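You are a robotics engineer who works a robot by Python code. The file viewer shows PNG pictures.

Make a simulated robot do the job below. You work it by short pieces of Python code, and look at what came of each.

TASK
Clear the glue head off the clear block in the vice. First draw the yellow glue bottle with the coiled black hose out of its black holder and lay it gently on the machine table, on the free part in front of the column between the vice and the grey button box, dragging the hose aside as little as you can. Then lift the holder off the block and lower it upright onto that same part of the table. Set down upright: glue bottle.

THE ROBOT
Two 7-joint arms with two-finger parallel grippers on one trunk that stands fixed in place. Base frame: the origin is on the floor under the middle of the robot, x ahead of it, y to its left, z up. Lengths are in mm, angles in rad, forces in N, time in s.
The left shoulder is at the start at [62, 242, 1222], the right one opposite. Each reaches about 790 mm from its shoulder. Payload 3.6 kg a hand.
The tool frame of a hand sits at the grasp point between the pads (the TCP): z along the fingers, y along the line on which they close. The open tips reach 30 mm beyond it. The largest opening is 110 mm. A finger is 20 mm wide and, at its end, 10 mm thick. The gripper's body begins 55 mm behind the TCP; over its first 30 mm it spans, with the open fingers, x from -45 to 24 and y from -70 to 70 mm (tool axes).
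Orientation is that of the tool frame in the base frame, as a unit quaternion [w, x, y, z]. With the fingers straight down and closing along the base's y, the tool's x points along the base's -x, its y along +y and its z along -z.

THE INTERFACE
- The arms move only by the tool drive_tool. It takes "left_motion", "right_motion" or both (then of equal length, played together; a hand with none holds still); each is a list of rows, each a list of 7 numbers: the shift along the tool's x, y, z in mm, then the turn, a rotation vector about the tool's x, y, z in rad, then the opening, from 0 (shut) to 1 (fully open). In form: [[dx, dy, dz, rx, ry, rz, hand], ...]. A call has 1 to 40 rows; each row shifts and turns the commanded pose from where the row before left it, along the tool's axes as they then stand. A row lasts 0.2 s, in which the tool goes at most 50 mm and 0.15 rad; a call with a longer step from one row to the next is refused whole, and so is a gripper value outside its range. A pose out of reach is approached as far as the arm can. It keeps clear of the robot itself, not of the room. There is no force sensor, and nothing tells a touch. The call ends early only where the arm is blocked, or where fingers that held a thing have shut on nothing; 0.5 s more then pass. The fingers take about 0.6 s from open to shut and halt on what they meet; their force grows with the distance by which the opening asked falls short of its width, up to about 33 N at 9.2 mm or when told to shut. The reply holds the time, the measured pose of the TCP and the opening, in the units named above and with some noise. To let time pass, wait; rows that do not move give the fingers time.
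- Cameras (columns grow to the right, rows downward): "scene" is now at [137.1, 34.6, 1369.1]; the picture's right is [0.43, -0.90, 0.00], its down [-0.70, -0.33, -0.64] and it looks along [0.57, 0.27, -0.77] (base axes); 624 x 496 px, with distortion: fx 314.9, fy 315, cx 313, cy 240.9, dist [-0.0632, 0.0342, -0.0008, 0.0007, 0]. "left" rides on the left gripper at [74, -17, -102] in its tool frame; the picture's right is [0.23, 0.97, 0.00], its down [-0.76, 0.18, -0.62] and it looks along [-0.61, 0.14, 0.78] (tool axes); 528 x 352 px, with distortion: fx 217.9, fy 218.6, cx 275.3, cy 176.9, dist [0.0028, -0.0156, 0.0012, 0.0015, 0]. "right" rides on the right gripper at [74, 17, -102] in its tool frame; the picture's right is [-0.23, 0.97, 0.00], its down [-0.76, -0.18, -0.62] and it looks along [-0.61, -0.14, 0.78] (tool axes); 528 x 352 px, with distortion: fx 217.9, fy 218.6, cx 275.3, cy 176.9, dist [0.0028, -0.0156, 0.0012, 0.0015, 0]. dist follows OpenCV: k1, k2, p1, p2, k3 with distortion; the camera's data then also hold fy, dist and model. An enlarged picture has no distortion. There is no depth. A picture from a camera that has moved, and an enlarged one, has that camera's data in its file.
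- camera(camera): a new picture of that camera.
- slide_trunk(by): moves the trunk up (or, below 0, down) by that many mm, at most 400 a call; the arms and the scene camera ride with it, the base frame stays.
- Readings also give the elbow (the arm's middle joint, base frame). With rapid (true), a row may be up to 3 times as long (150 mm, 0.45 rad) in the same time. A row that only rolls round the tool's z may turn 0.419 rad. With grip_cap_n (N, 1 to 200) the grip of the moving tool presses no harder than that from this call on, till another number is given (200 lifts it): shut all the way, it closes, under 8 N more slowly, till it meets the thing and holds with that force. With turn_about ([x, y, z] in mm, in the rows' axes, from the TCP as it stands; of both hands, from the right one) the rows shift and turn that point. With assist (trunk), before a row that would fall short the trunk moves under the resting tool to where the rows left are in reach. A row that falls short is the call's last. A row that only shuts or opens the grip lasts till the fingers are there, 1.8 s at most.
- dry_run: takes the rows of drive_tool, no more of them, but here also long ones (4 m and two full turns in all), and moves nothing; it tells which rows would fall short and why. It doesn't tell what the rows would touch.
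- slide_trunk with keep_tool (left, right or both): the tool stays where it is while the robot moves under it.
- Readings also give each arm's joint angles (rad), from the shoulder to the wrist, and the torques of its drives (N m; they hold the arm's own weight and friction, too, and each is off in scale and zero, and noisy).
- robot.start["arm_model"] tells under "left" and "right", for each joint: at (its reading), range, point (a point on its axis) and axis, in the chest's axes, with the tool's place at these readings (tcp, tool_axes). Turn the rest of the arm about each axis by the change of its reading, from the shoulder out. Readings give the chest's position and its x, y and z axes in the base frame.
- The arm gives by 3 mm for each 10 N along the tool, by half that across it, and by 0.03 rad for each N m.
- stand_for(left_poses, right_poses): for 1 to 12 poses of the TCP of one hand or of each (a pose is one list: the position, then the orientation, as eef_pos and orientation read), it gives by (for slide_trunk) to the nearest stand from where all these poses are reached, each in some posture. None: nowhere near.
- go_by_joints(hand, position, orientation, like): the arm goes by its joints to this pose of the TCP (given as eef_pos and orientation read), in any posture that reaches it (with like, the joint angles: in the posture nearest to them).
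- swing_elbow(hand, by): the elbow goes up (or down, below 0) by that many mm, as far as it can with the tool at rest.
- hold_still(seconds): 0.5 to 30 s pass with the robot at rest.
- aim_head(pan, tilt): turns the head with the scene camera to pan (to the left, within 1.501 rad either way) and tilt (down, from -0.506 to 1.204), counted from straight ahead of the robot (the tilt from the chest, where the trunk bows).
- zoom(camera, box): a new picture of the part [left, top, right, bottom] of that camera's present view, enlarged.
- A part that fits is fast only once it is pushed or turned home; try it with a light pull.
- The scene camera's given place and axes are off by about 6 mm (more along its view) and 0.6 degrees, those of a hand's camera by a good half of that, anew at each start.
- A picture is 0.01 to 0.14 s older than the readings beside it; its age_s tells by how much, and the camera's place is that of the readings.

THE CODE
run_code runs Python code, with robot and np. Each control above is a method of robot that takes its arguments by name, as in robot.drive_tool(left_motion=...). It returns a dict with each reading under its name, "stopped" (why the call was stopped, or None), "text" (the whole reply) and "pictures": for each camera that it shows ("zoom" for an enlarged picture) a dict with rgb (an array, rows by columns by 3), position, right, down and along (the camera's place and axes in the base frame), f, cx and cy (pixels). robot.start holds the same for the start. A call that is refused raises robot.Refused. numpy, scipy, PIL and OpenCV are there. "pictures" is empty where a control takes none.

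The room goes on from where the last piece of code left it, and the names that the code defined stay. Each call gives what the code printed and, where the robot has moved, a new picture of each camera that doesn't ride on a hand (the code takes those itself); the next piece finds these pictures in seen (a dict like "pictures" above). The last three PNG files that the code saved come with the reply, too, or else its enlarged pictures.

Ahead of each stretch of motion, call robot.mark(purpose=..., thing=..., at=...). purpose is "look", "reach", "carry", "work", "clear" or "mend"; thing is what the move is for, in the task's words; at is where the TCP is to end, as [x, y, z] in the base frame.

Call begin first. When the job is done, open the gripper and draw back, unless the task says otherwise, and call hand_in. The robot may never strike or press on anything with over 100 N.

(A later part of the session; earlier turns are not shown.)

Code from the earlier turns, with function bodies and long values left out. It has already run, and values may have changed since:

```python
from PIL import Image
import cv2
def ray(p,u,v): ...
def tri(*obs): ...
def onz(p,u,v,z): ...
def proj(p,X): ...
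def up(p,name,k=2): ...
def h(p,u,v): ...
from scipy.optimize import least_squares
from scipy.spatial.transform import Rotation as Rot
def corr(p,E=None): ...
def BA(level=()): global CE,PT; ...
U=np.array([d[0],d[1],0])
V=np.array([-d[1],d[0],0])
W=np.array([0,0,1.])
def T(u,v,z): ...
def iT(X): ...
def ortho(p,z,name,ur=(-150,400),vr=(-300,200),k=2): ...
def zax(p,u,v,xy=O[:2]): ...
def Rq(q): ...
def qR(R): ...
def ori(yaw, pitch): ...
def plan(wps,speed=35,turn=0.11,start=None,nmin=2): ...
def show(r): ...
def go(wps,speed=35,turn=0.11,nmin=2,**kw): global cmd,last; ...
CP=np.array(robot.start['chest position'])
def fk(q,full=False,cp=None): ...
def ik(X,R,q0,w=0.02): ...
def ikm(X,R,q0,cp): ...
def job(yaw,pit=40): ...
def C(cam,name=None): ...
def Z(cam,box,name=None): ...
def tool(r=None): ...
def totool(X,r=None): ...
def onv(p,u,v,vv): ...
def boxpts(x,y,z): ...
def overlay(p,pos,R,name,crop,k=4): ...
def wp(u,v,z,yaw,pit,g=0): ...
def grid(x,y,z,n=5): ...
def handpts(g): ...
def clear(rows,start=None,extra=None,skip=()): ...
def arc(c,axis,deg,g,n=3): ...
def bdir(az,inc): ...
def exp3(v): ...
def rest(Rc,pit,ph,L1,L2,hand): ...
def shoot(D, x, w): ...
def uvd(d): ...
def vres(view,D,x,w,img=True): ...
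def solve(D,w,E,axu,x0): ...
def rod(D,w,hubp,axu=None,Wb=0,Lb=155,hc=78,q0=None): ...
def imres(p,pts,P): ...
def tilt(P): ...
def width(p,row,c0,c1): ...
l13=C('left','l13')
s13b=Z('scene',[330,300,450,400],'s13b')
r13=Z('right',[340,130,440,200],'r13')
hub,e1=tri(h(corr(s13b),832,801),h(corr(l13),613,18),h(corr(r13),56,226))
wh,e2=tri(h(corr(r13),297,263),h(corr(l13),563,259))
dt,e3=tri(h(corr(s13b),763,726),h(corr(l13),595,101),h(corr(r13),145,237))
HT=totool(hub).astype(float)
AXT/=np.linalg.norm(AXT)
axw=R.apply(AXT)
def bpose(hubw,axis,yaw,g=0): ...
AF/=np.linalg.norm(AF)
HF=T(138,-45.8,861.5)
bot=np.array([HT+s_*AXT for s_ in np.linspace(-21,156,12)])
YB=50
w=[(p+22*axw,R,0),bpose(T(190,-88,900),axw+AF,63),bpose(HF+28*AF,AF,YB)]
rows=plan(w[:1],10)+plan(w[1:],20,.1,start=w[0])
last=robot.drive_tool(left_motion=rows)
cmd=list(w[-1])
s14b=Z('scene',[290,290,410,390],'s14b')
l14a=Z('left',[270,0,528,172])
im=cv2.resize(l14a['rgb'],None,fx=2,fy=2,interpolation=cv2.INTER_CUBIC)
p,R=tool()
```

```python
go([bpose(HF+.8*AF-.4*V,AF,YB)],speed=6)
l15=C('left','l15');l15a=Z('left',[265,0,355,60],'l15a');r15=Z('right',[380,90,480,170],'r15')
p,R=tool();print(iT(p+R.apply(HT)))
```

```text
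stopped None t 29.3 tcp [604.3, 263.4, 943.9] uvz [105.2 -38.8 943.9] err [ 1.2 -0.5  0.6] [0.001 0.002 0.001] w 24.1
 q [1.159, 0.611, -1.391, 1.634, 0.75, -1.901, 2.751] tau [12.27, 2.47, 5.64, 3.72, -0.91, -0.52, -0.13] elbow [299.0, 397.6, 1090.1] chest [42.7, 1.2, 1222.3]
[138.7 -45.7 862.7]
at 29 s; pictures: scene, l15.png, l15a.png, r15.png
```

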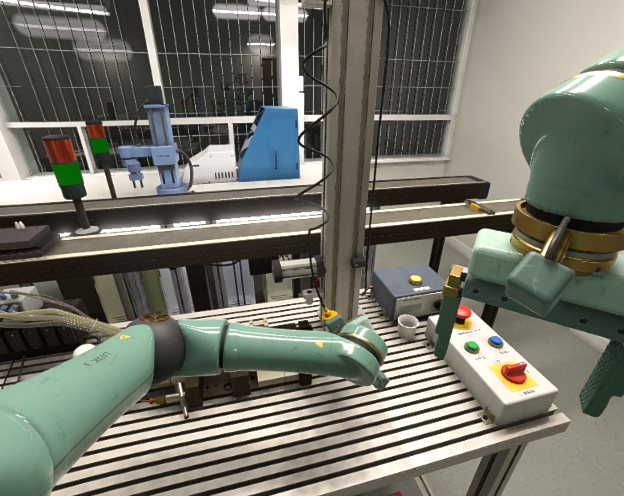

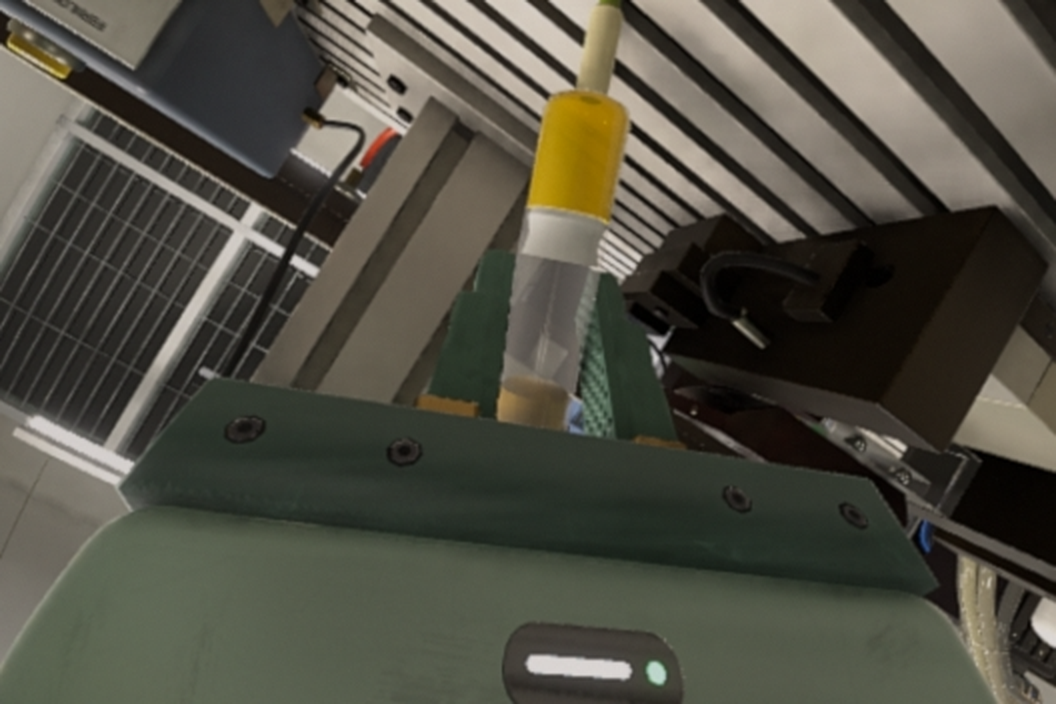

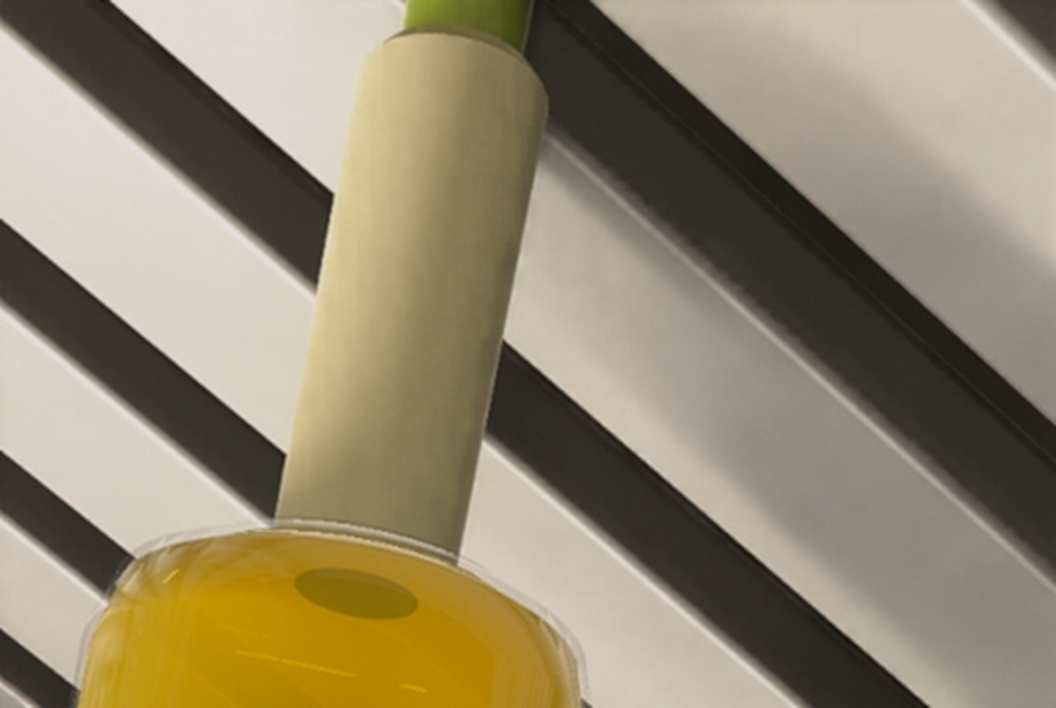

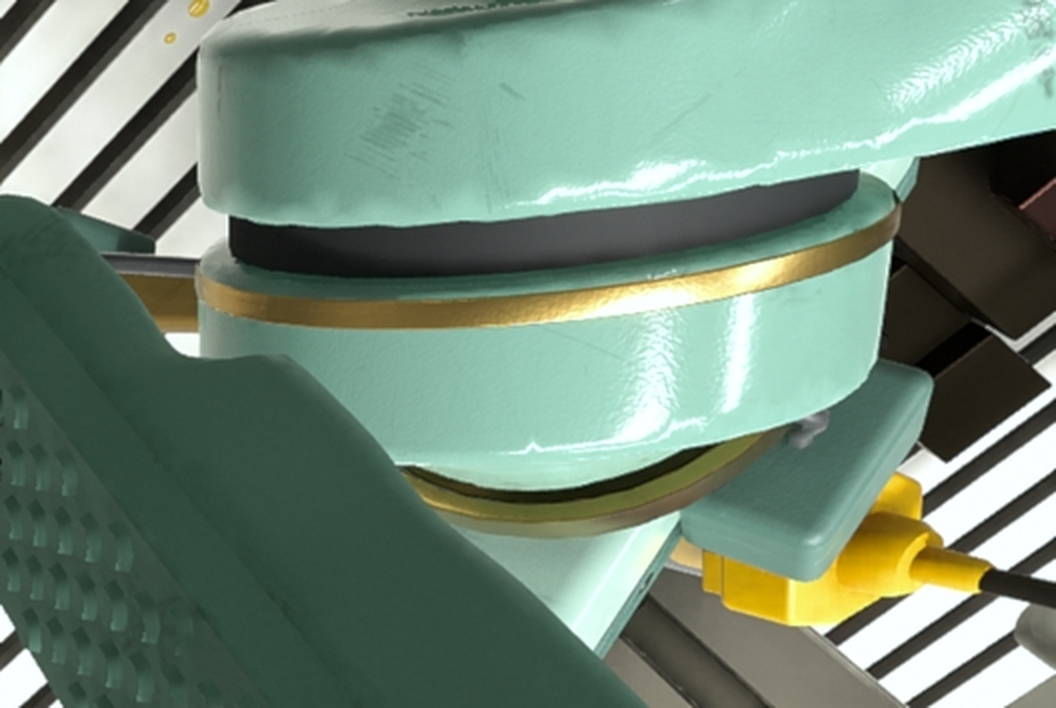

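```python
robot.mark(purpose='clear',thing='yellow glue bottle',at=[float(x) for x in cmd[0]+cmd[1].apply([0,0,-70])])
last=robot.drive_tool(left_motion=[[0,0,0,0,0,0,.255],[0,0,0,0,0,0,.31],[0,0,0,0,0,0,.38],[0,0,0,0,0,0,.48]]);cmd[2]=.48;show(last)
l16=C('left','l16');s16b=Z('scene',[280,270,400,370],'s16b');r16=Z('right',[400,90,500,170],'r16')
```

```text
stopped None t 30.4 tcp [604.4, 262.9, 943.9] uvz [105.7 -39.1 943.9] err [ 1.3 -1.   0.6] [-0.001  0.004  0.002] w 52.7
 q [1.159, 0.609, -1.389, 1.632, 0.752, -1.902, 2.749] tau [11.83, 1.38, 5.41, 3.76, -0.9, -0.59, -0.06] elbow [299.5, 397.1, 1089.4] chest [42.7, 1.1, 1222.4]
at 31 s; pictures: scene, l16.png, s16b.png, r16.png
```

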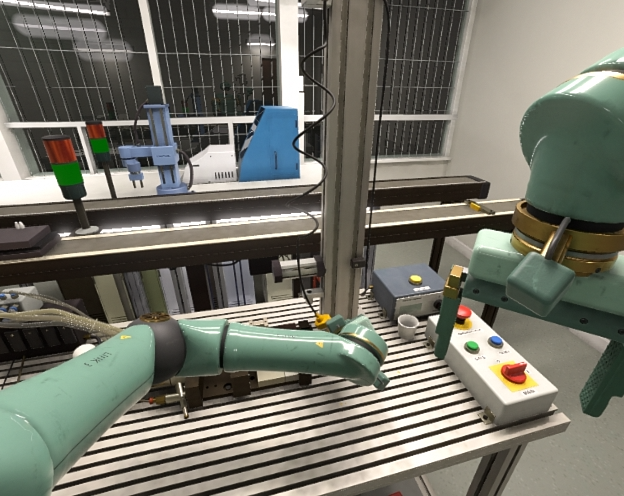

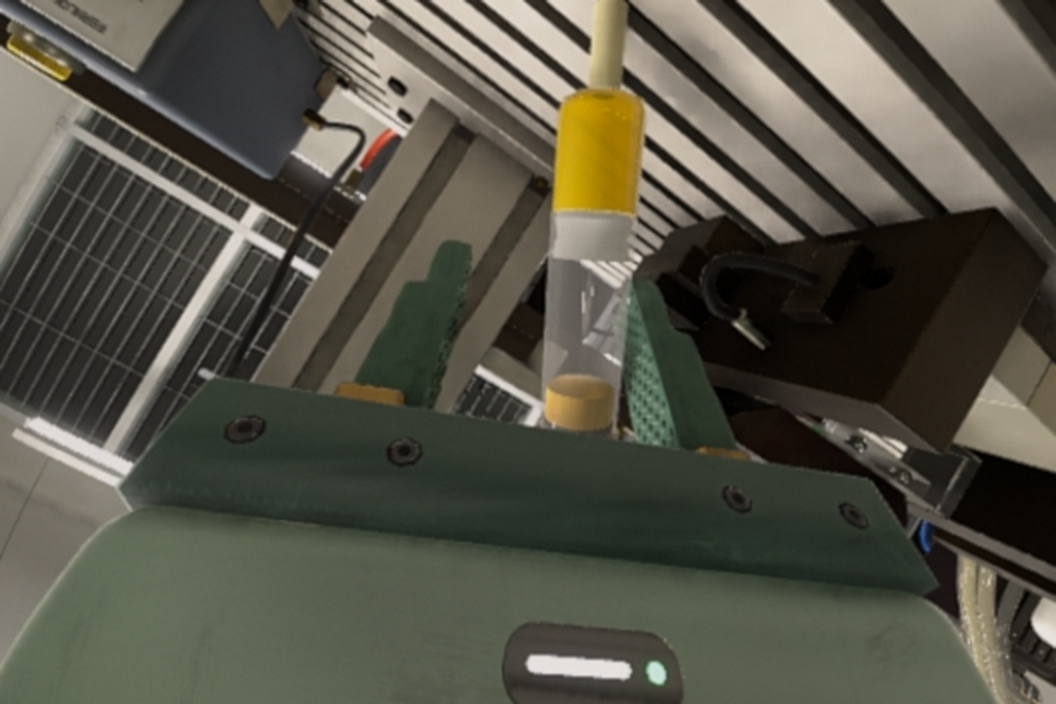

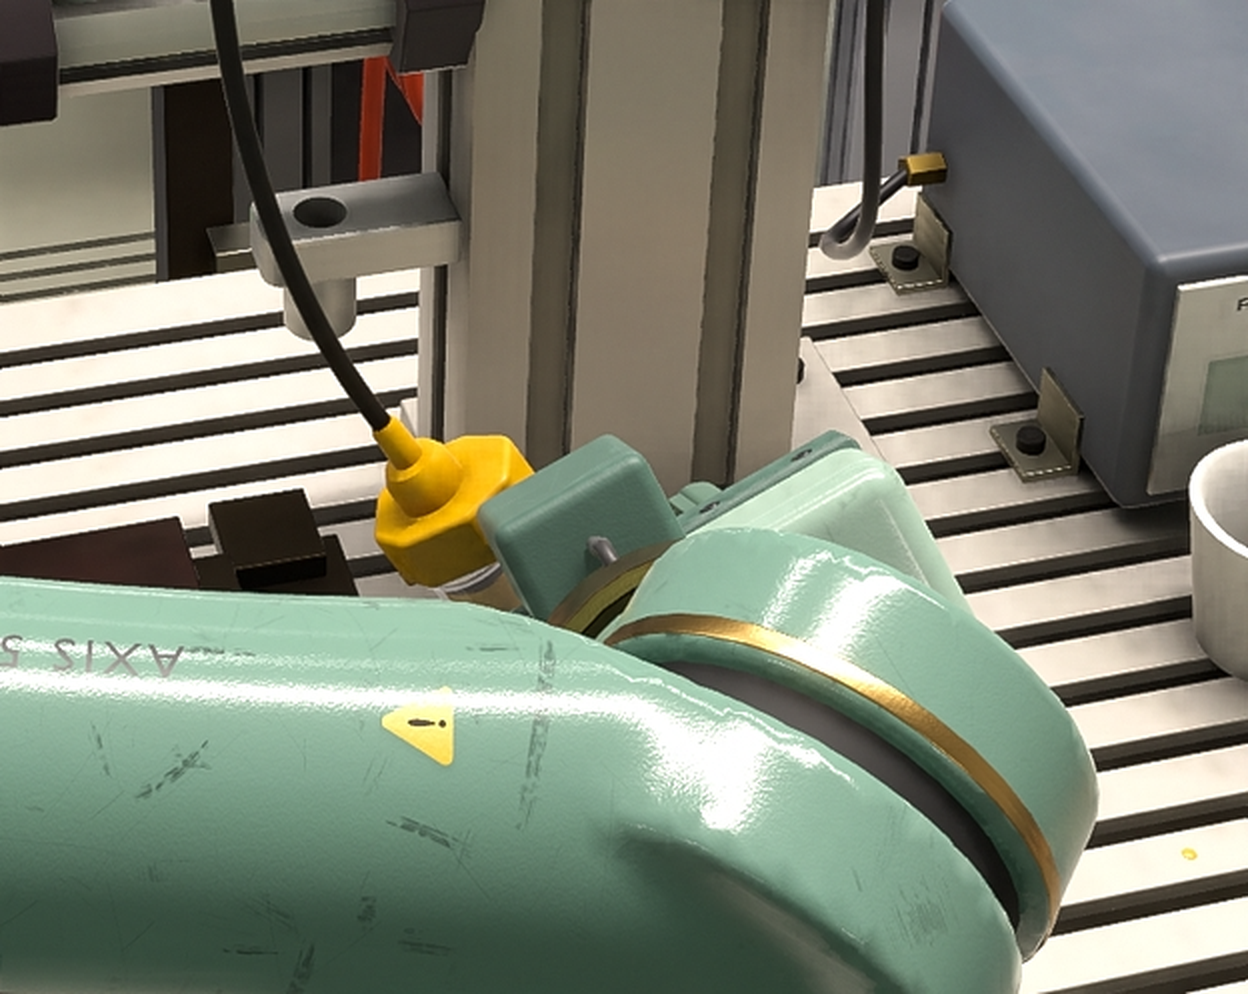

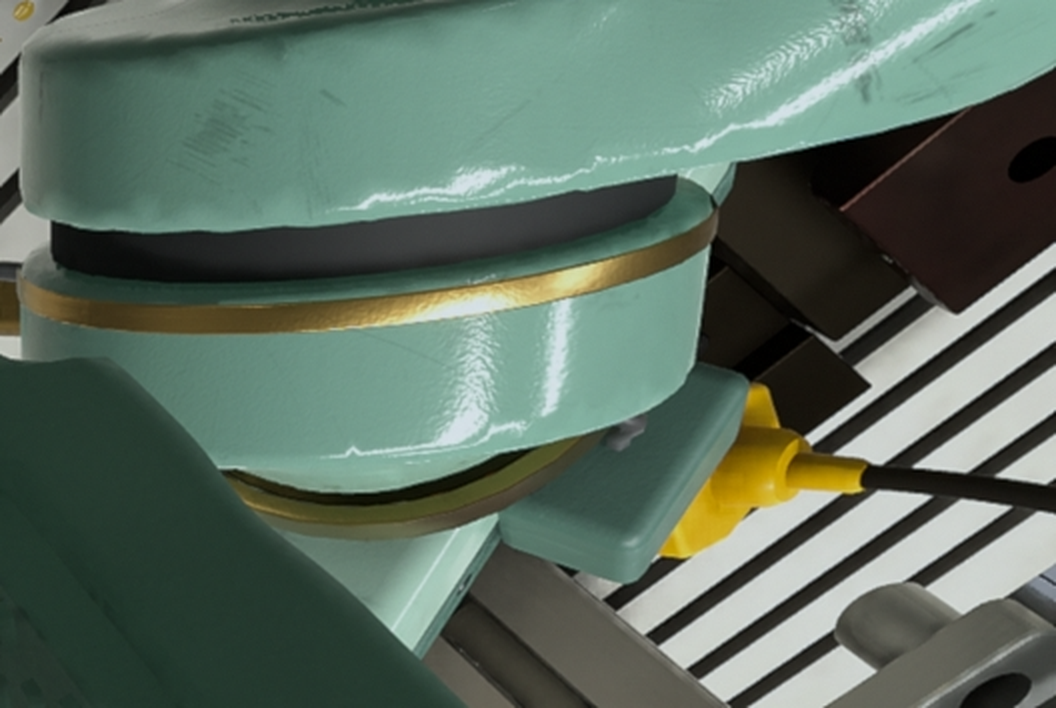

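```python
def fitb(obs,x0=(139,-46,861,.5,.1)):
    def mk(x):
        a_=-x[3]*U+x[4]*V+W;return T(*x[:3]),a_/np.linalg.norm(a_)
    def res(x):
        hb,a_=mk(x);r=[]
        for s_,p,u,v in obs:
            o,d=ray(*h(corr(p),u,v));X=hb+s_*a_-o;r+=list(X-(X@d)*d)
        return r
    o=least_squares(res,x0);hb,a_=mk(o.x)
    print('hub',iT(hb),'along',np.degrees(np.arctan(o.x[3])).round(1),'cross',np.degrees(np.arctan(o.x[4])).round(1),'tilt',np.degrees(np.arccos(a_[2])).round(1),'res',np.abs(o.fun).max().round(1));return hb,a_
hb,ab=fitb([(156,s16b,386,427),(156,r16,862,476),(23,l16,602,97),(106,l16,579,385)])
for s_ in (0,76,86,98): print(totool(hb+s_*ab))
l16a=Z('left',[240,110,380,230],'l16a')
```

```text
hub [140.2 -46.3 859.7] along 30.7 cross 10.1 tilt 31.8 res 0.2
[79.7 -0.6 44.5]
[11.1 10.3 13.7]
[ 2.1 11.8  9.6]
[-8.7 13.5  4.7]
at 31 s; pictures: l16a.png
```

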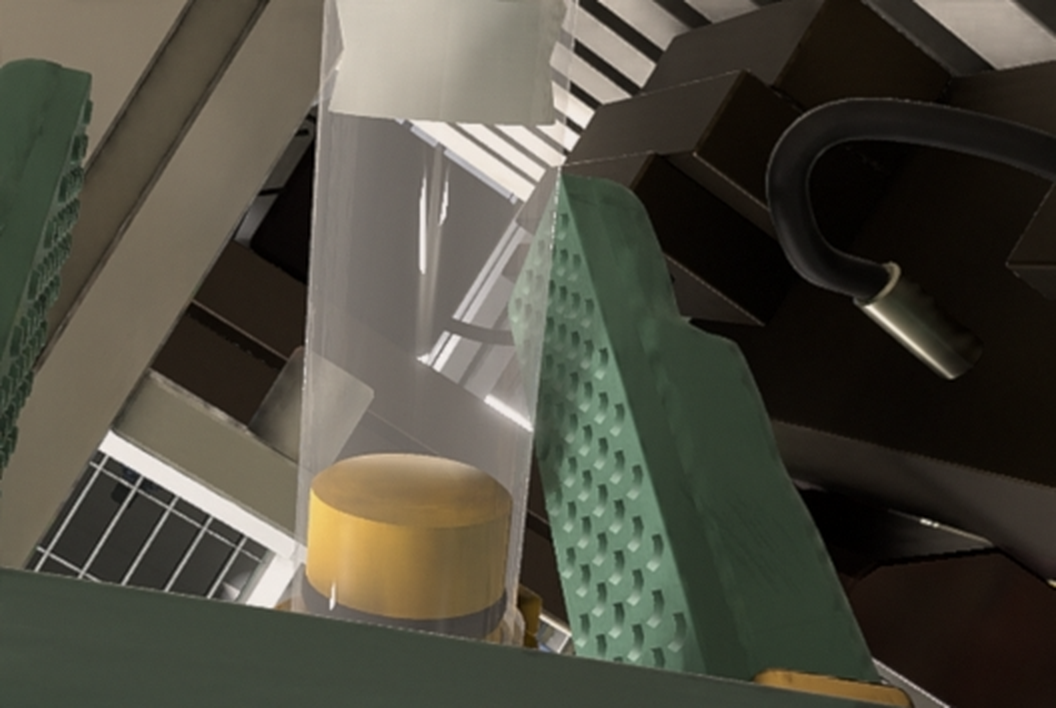

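```python
AF=-np.tan(np.radians(24))*U+np.tan(np.radians(9))*V+W;AF/=np.linalg.norm(AF);HF=T(162,-89.2,861)
robot.mark(purpose='mend',thing='yellow glue bottle',at=[float(x) for x in bpose(HF,AF,YB)[0]])
last=robot.drive_tool(left_motion=[[0,0,0,0,0,0,.38],[0,0,0,0,0,0,.28],[0,0,0,0,0,0,0]]);cmd[2]=0;show(last)
l17=C('left','l17');s17b=Z('scene',[280,270,400,370],'s17b');r17=Z('right',[400,90,500,170],'r17')
```

```text
stopped None t 32.5 tcp [604.5, 263.2, 944.3] uvz [105.5 -38.8 944.3] err [ 1.4 -0.7  1. ] [0.003 0.003 0.002] w 23.7
 q [1.157, 0.613, -1.388, 1.635, 0.744, -1.895, 2.744] tau [11.22, 1.0, 5.26, 3.04, -0.62, -0.32, -0.03] elbow [298.2, 400.5, 1089.1] chest [42.5, 1.2, 1222.4]
at 33 s; pictures: scene, l17.png, s17b.png, r17.png
```

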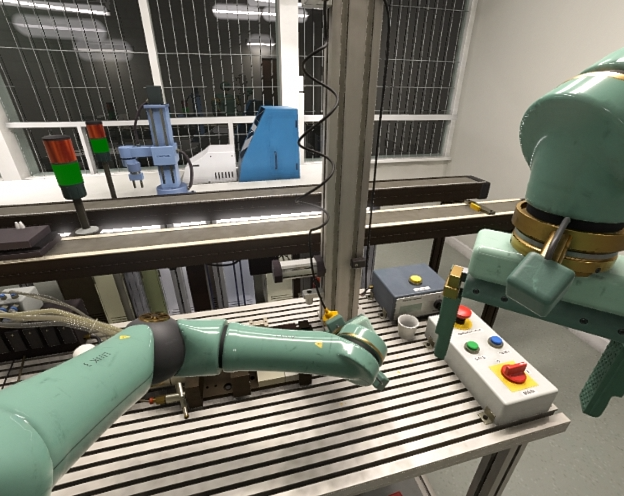

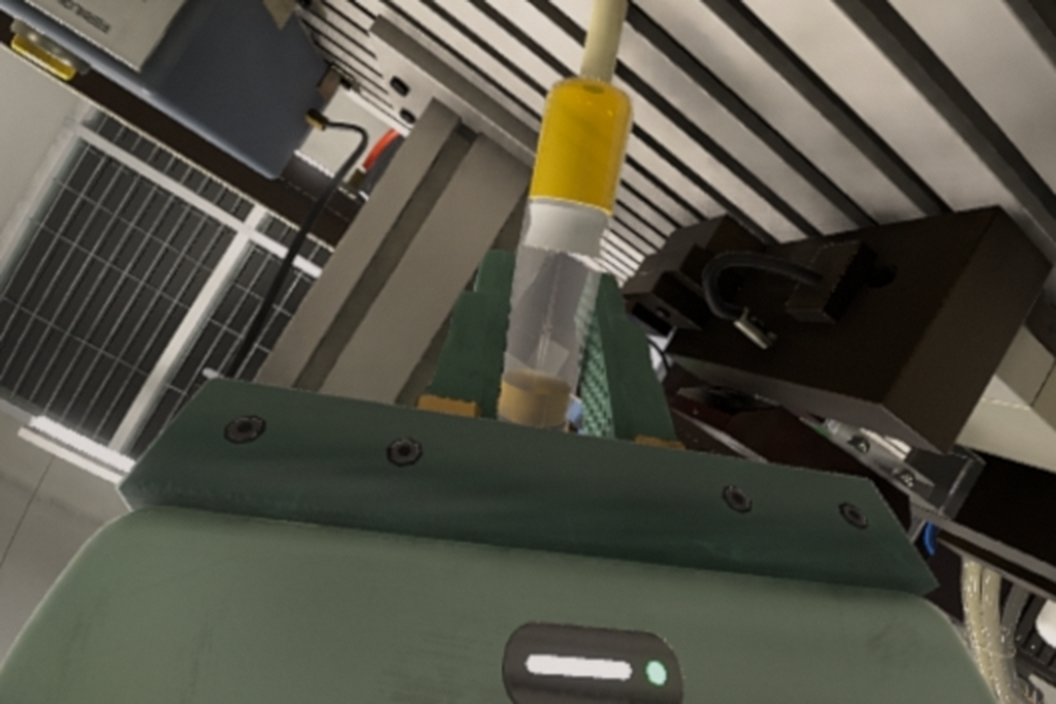

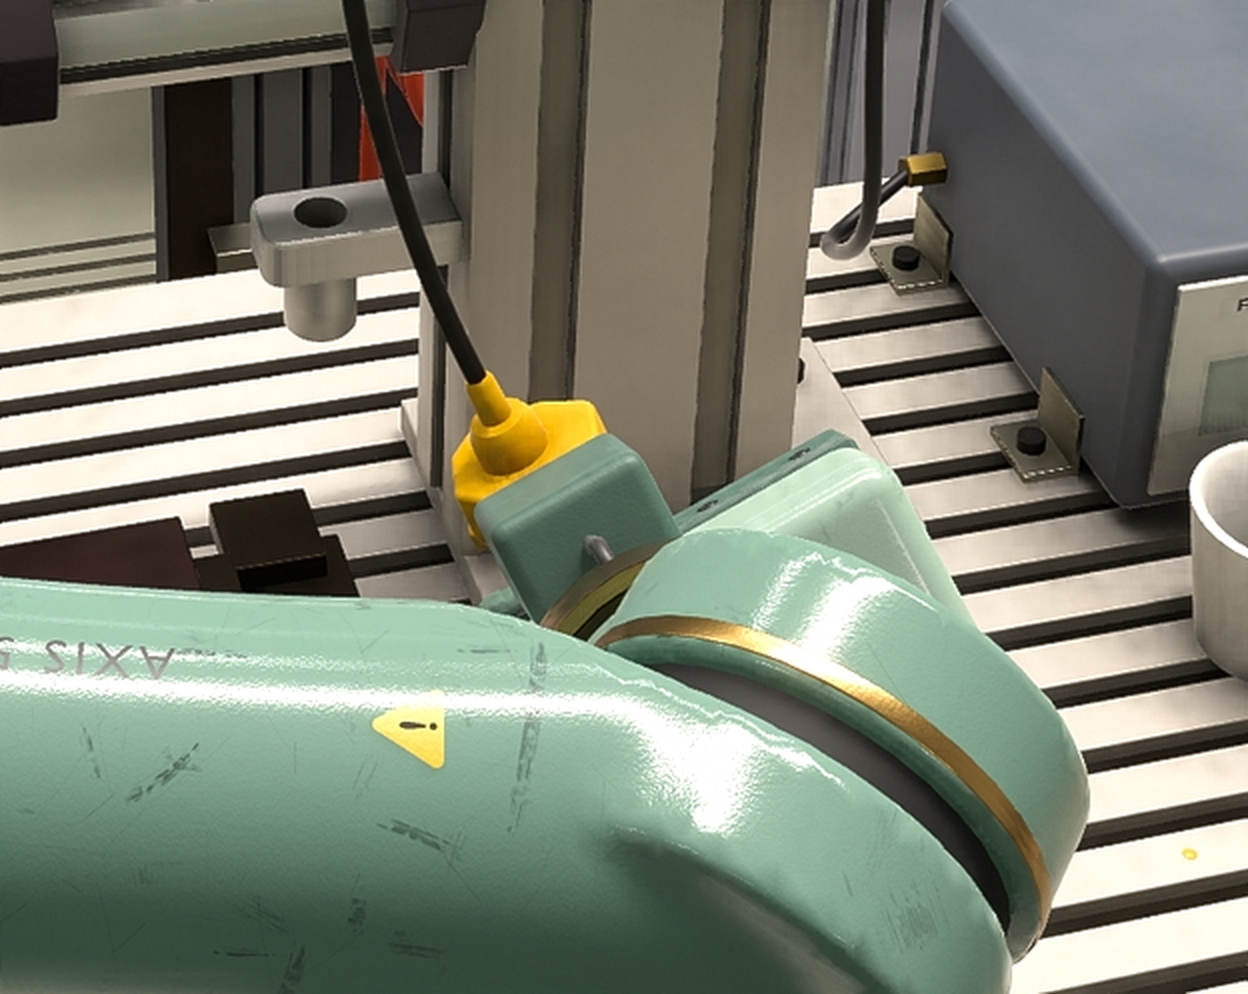

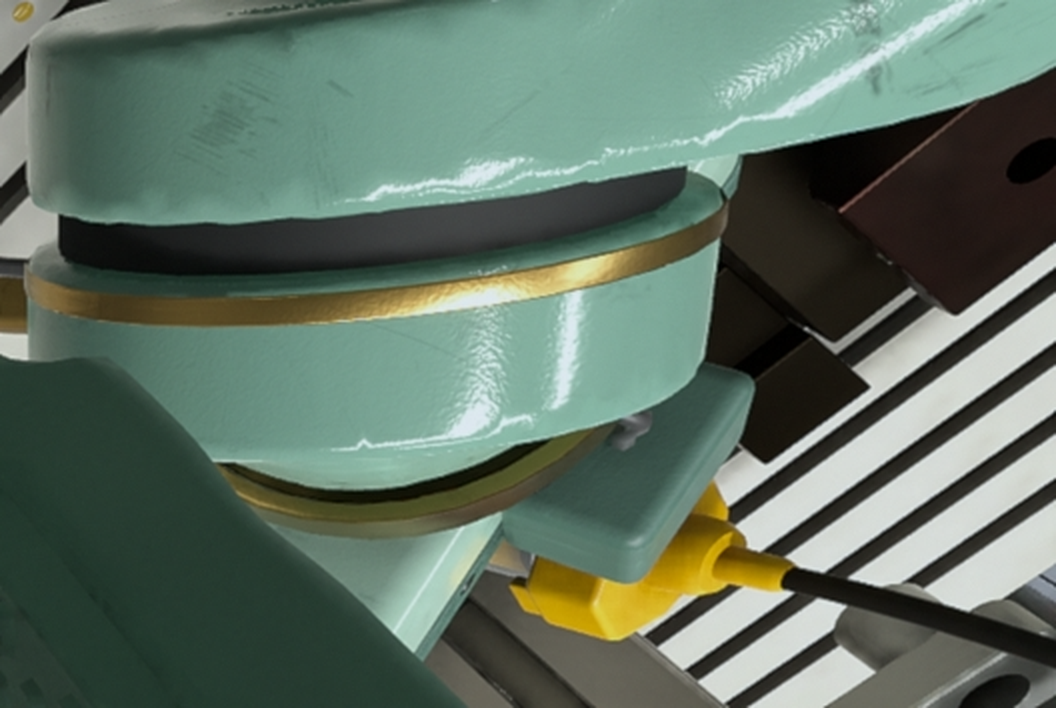

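```python
hb,ab=fitb([(156,s17b,481,383),(156,r17,789,576),(23,l17,594,88),(106,l17,537,382)])
p17,R17=tool();HT=R17.inv().apply(hb-p17);AXT=R17.inv().apply(ab);print(HT,AXT)
c0=cmd[0].copy();R=cmd[1];DD=22*U-42.8*V
w=[(c0+24*ab,R,0),(c0+DD/2+34*ab,R,0),(c0+DD+28*ab,R,0)]
rows=plan(w[:1],10)+plan(w[1:],16,start=w[0])
last=robot.drive_tool(left_motion=rows);cmd=list(w[-1]);show(last)
p,Rm=tool();print('entry',iT(p+Rm.apply(HT-28*AXT)),'wanted',iT(hb+DD))
l18=C('left','l18')
```

```text
hub [141.2 -50.5 860.1] along 23.1 cross 10.5 tilt 25.0 res 0.6
[82.69759098 -1.5061967  40.7830835 ] [-0.91423614  0.01503833 -0.40490262]
stopped None t 34.7 tcp [585.7, 229.6, 968.7] uvz [115.9 -75.9 968.7] err [1.6 0.5 0. ] [ 0.003  0.001 -0.001] w 23.9
 q [1.04, 0.532, -1.19, 1.731, 0.759, -2.131, 2.738] tau [11.73, 0.84, 5.41, 4.42, -1.06, -0.58, -0.13] elbow [295.0, 379.2, 1055.7] chest [42.8, 1.0, 1222.4]
entry [162.6 -92.2 859.1] wanted [163.2 -93.3 860.1]
at 35 s; pictures: scene, l18.png
```

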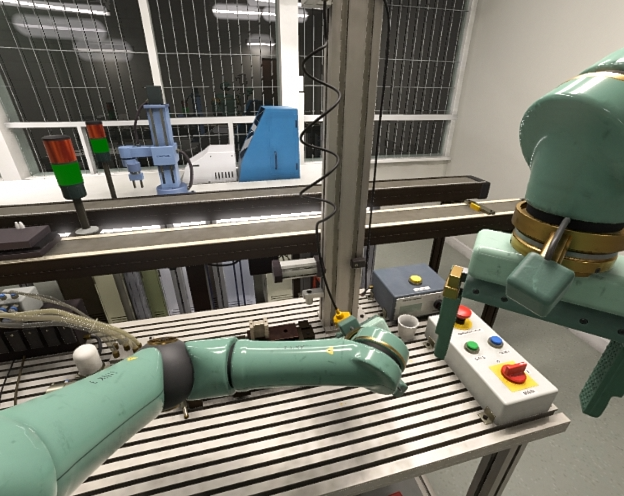

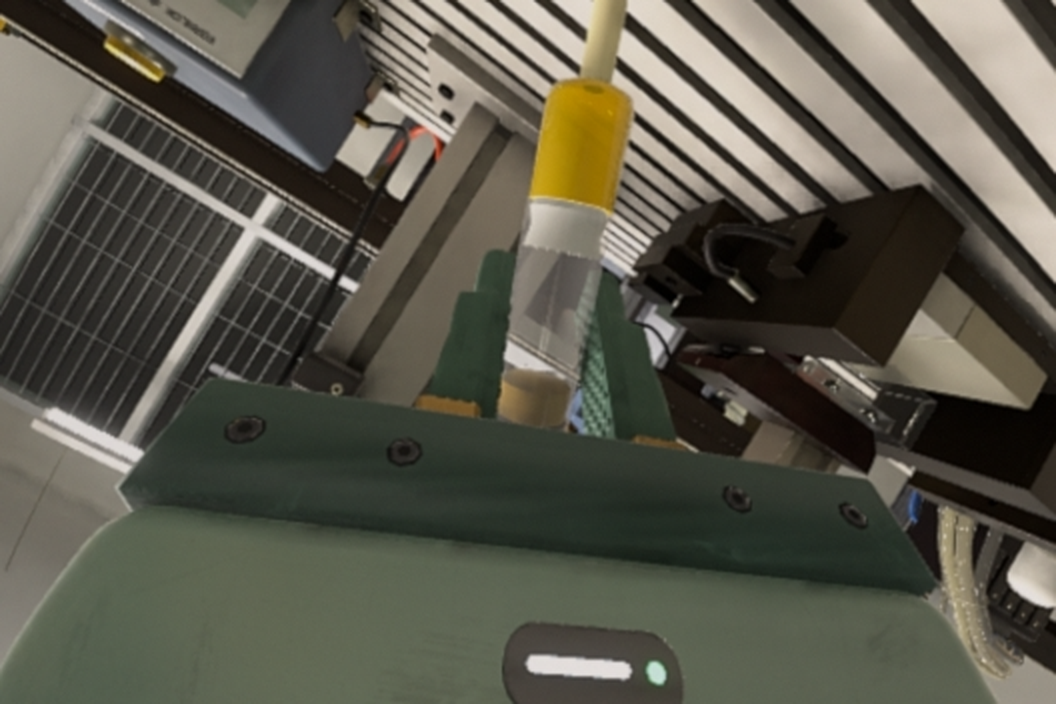

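```python
go([(c0+DD+.5*ab-.4*V,R,0)],speed=6)
p,Rm=tool();print(iT(p+Rm.apply(HT)),'wanted',iT(hb+DD))
l19=C('left','l19');l19a=Z('left',[265,0,355,60],'l19a')
```

```text
stopped None t 36.2 tcp [589.3, 219.6, 945.7] uvz [125.5 -80.4 945.7] err [1.2 1.6 1.9] [ 0.005 -0.002  0.003] w 23.9
 q [0.983, 0.476, -1.171, 1.662, 0.654, -2.072, 2.704] tau [11.29, -0.52, 4.62, 5.14, -0.81, -0.32, -0.12] elbow [288.5, 360.5, 1039.3] chest [42.7, 1.2, 1222.5]
[161.5 -91.7 861.5] wanted [163.2 -93.3 860.1]
at 36 s; pictures: scene, l19.png, l19a.png
```

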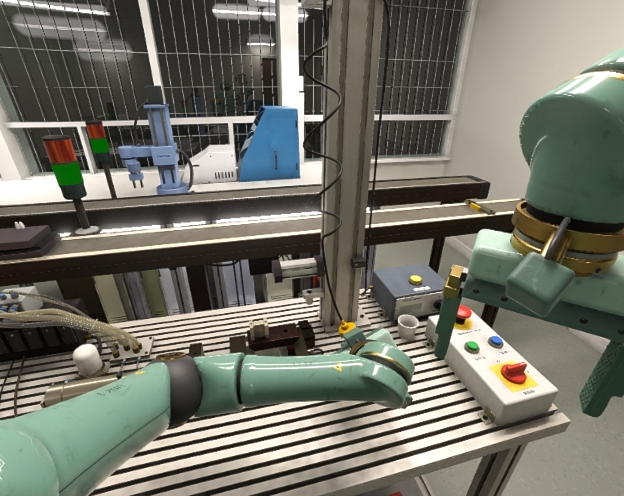

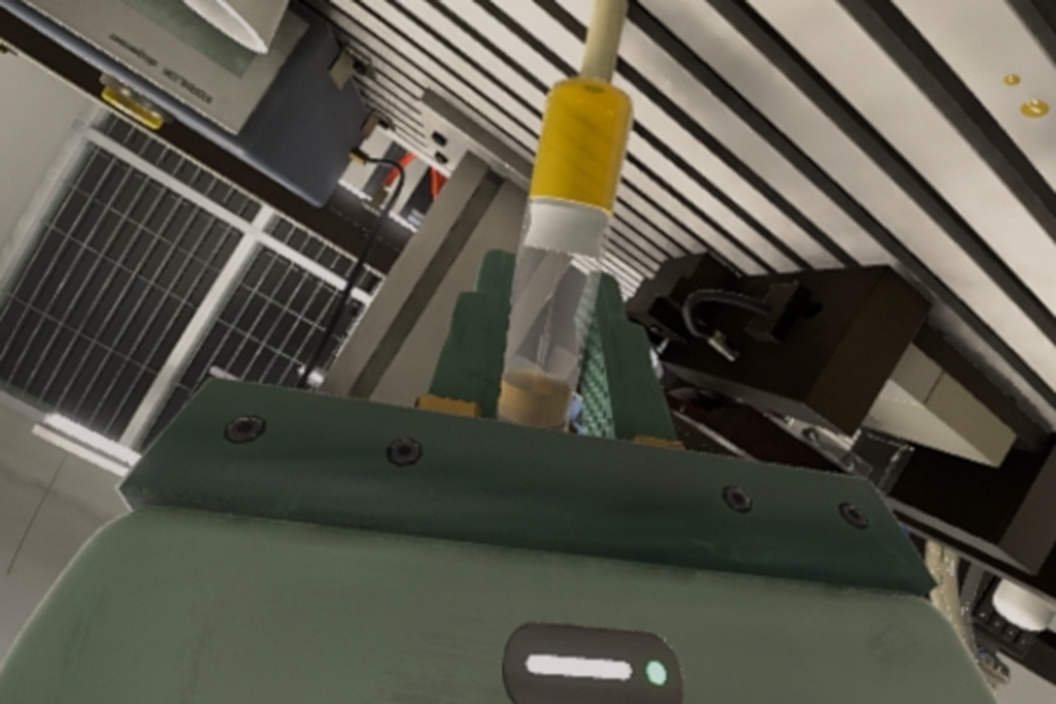

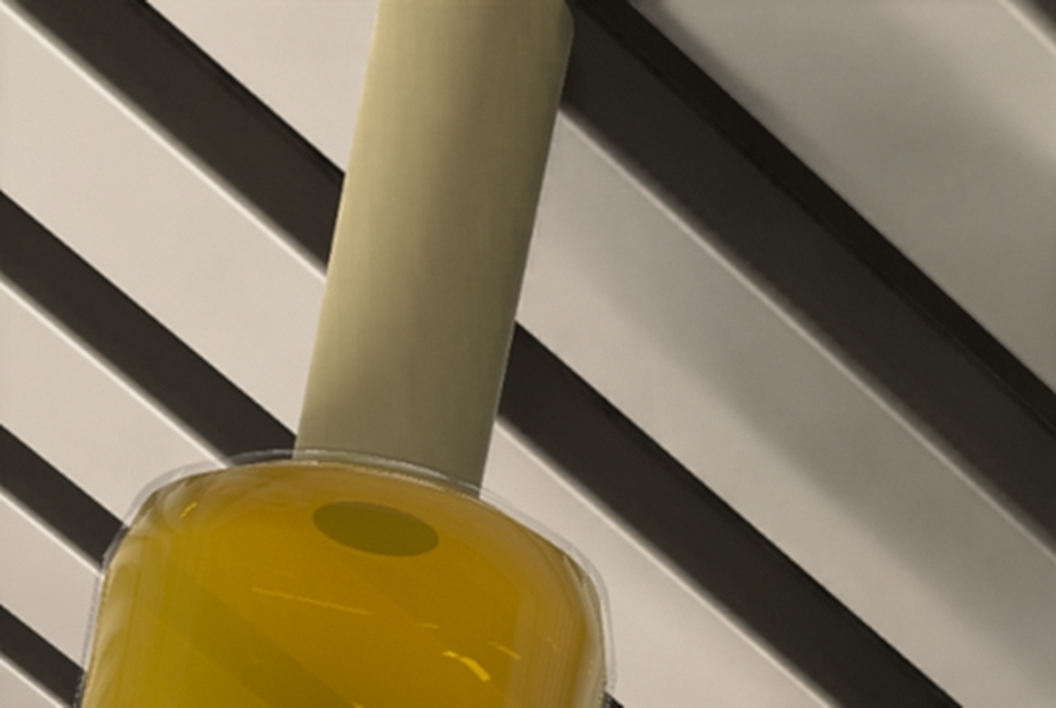

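```python
dz=R.inv().apply(-1.3*W-.7*V)
robot.mark(purpose='clear',thing='yellow glue bottle',at=[float(x) for x in cmd[0]+cmd[1].apply([0,0,-70])])
last=robot.drive_tool(left_motion=[[*map(float,dz),0,0,0,0]]+[[0,0,0,0,0,0,g] for g in (.255,.3,.36,.43,.5,.6,.72)]);cmd=[cmd[0]-1.3*W-.7*V,R,.72];show(last)
l20=C('left','l20');s20b=Z('scene',[280,270,400,370],'s20b');r20=Z('right',[380,80,480,160],'r20')
```

```text
stopped None t 38.7 tcp [588.7, 218.3, 943.6] uvz [126.  -81.8 943.6] err [1.1 0.8 1.1] [ 0.001  0.    -0.   ] w 78.6
 q [0.977, 0.473, -1.168, 1.66, 0.651, -2.07, 2.704] tau [12.2, 0.53, 4.96, 4.78, -0.84, -0.47, -0.15] elbow [288.3, 360.6, 1040.1] chest [42.7, 1.1, 1222.4]
at 39 s; pictures: scene, l20.png, s20b.png, r20.png
```

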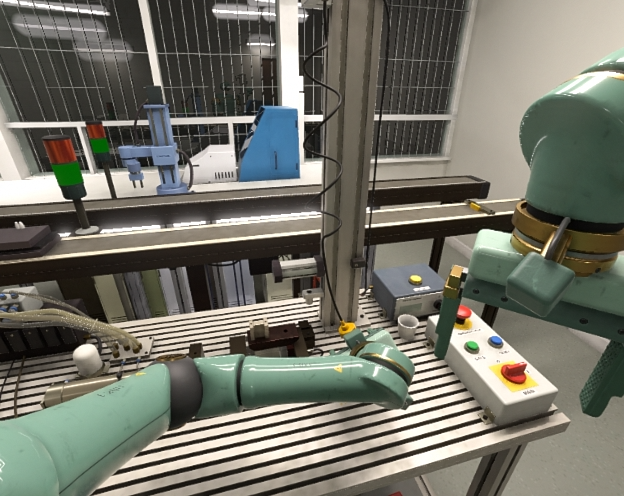

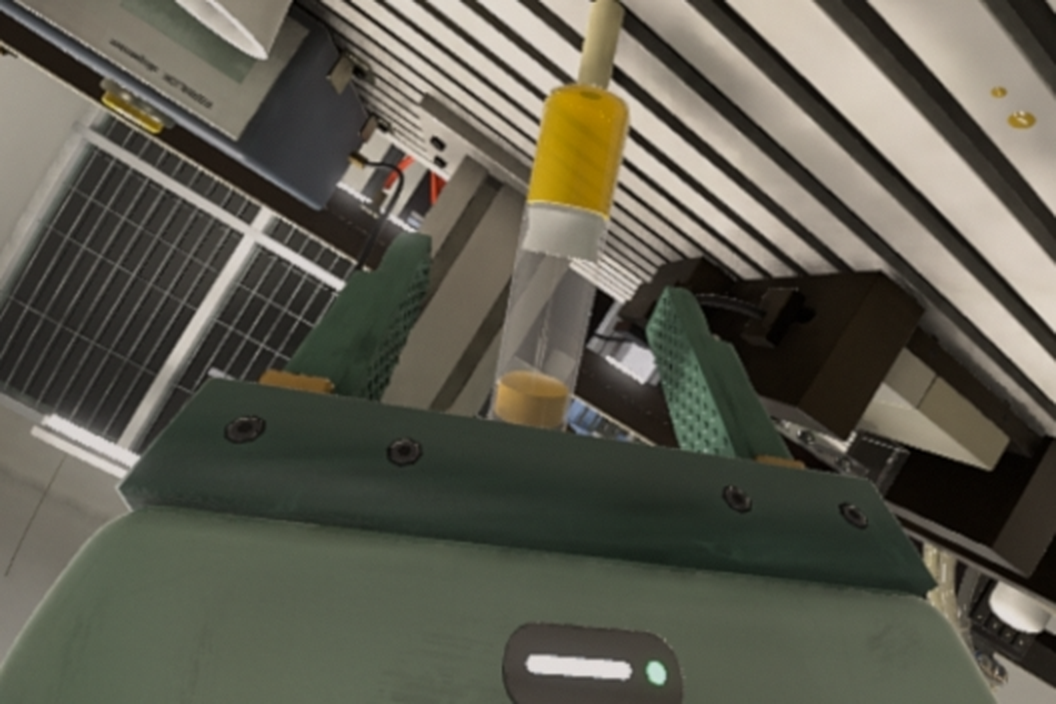

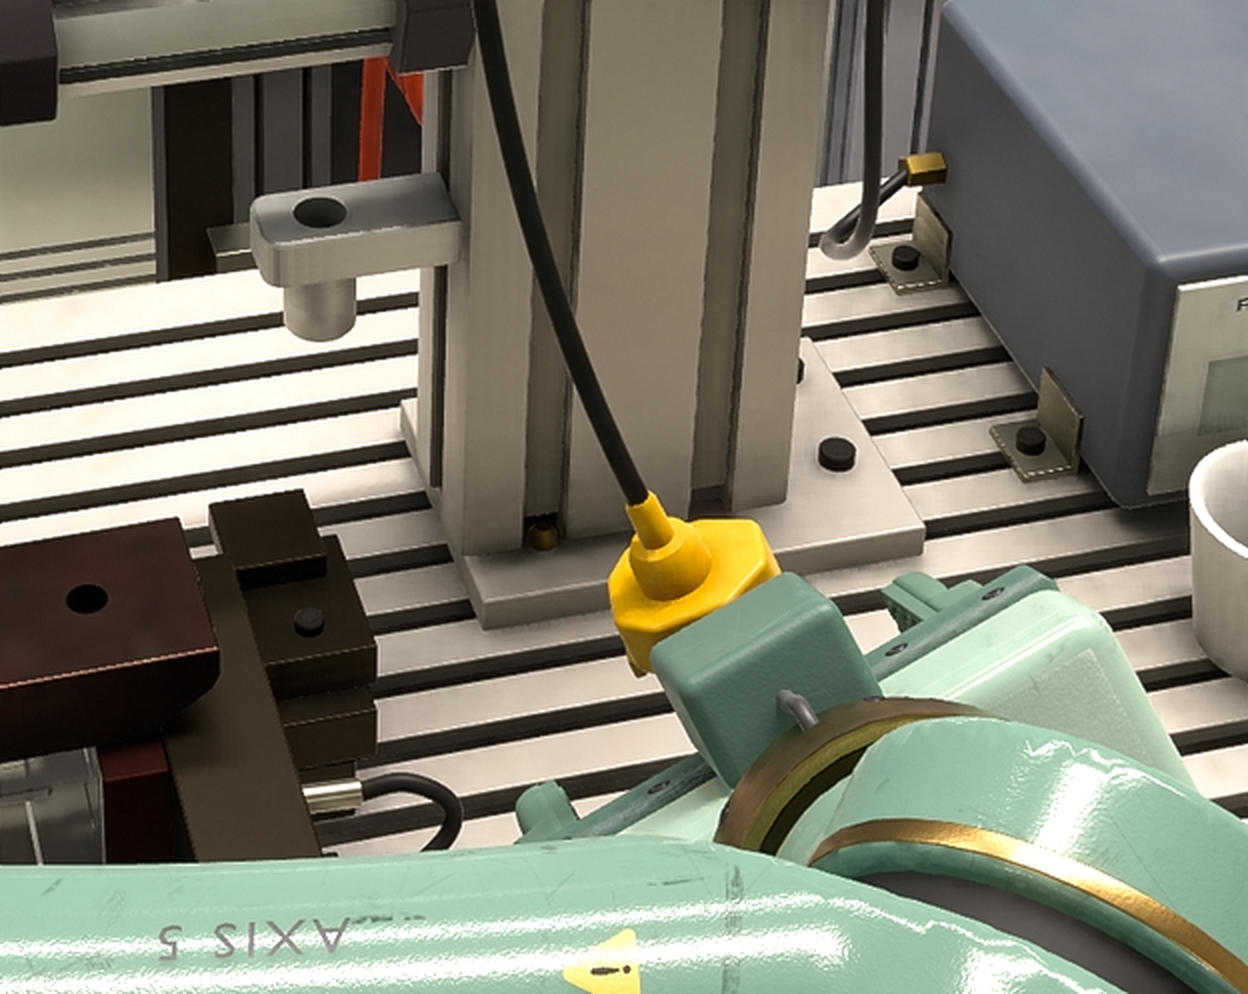

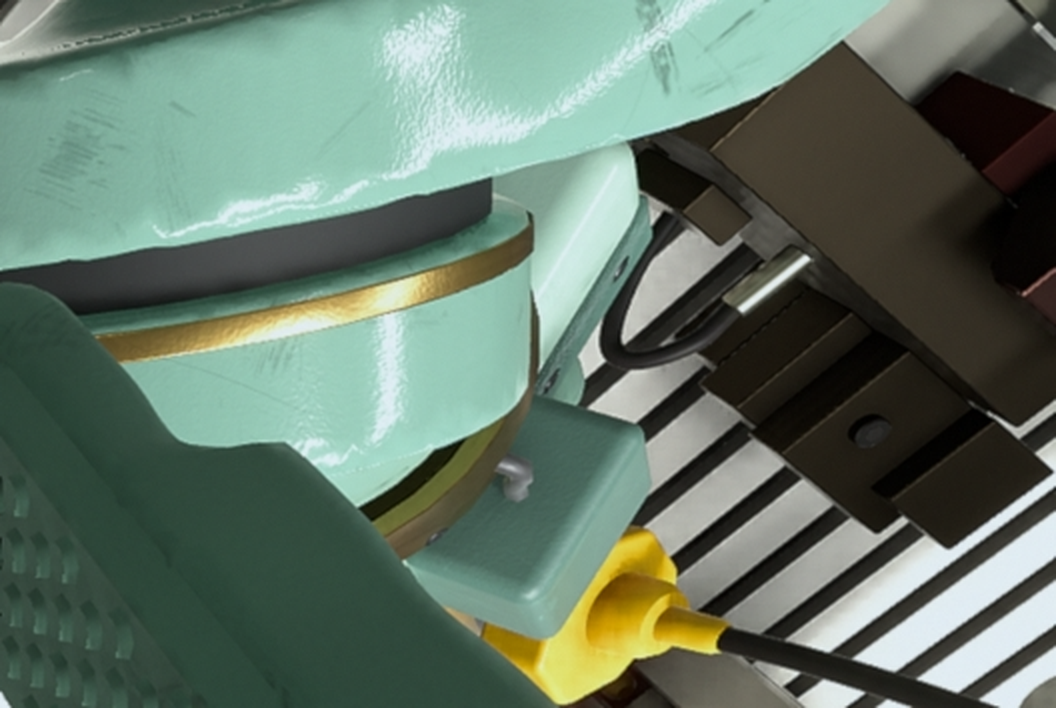

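```python
def fitb2(obs,vv=-88.6):
    def mk(x):
        a_=-x[2]*U+x[3]*V+W;return T(x[0],vv,x[1]),a_/np.linalg.norm(a_)
    def res(x):
        hb,a_=mk(x);r=[]
        for s_,p,u,v in obs:
            o,d=ray(*h(corr(p),u,v));X=hb+s_*a_-o;r+=list(X-(X@d)*d)
        return r
    o=least_squares(res,[160,861,.3,.1]);hb,a_=mk(o.x)
    print('hub',iT(hb),'along',np.degrees(np.arctan(o.x[2])).round(1),'cross',np.degrees(np.arctan(o.x[3])).round(1),'tilt',np.degrees(np.arccos(a_[2])).round(1),'res',np.abs(o.fun).max().round(1));return hb,a_
hb,ab=fitb2([(156,s20b,640,503),(156,r20,722,639),(23,l20,590,93),(106,l20,534,383)])
for s_ in (0,76,86,98): print(totool(hb+s_*ab))
w=arc(hb,V,25.5,.30);w[0]=(w[0][0],w[0][1],.42);w[1]=(w[1][0],w[1][1],.30)
print(uvd(Rot.from_rotvec(V*np.radians(22.5)).apply(ab)),[iT(x[0]) for x in w])
rows=plan(w,8,.05);print(len(rows),clear(rows),robot.dry_run(left_motion=rows)['text'],(w[-1][0]+w[-1][1].apply(handpts(.7)))[:,2].min())
```

```text
hub [160.  -88.6 858.1] along 22.2 cross 8.3 tilt 23.5 res 0.9
[80.4  0.6 45.3]
[12.   0.5 12.1]
[3.  0.5 7.7]
[-7.8  0.5  2.5]
[0.00467756 0.13365806 0.99101647] [array([138.7, -83.1, 946.6]), array([152. , -83.1, 948.8]), array([165.5, -83.1, 948.9])]
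10 {('hand', 'vice'): (41, 0), ('hand', 'vice2'): (13, 0)} every row is in reach 909.5241564880339
at 39 s; pictures: scene
```

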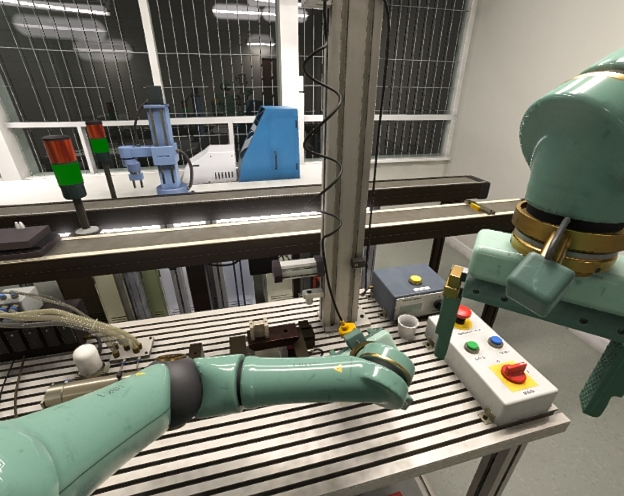

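```python
piv=hb+1.0*W
w=arc(piv,V,22.8,0)
robot.mark(purpose='carry',thing='yellow glue bottle',at=[float(x) for x in w[-1][0]])
cmd[2]=0;w=[(x[0],x[1],0) for x in w]
last=robot.drive_tool(left_motion=[[0,0,0,0,0,0,0]]+plan(w,8,.055));cmd=list(w[-1]);show(last)
l21=C('left','l21');s21b=Z('scene',[300,280,420,380],'s21b');l21a=Z('left',[265,0,355,60],'l21a')
```

```text
stopped None t 42.6 tcp [613.1, 193.8, 949.6] uvz [160.6 -81.9 949.6] err [0.7 1.  0.4] [-0.005  0.006 -0.001] w 23.7
 q [1.091, 0.244, -1.175, 1.321, 0.812, -2.283, 2.475] tau [13.87, -0.85, 4.3, 5.58, -1.14, -0.55, -0.06] elbow [324.1, 291.9, 1056.4] chest [42.5, 0.9, 1222.9]
at 43 s; pictures: scene, l21.png, s21b.png, l21a.png
```

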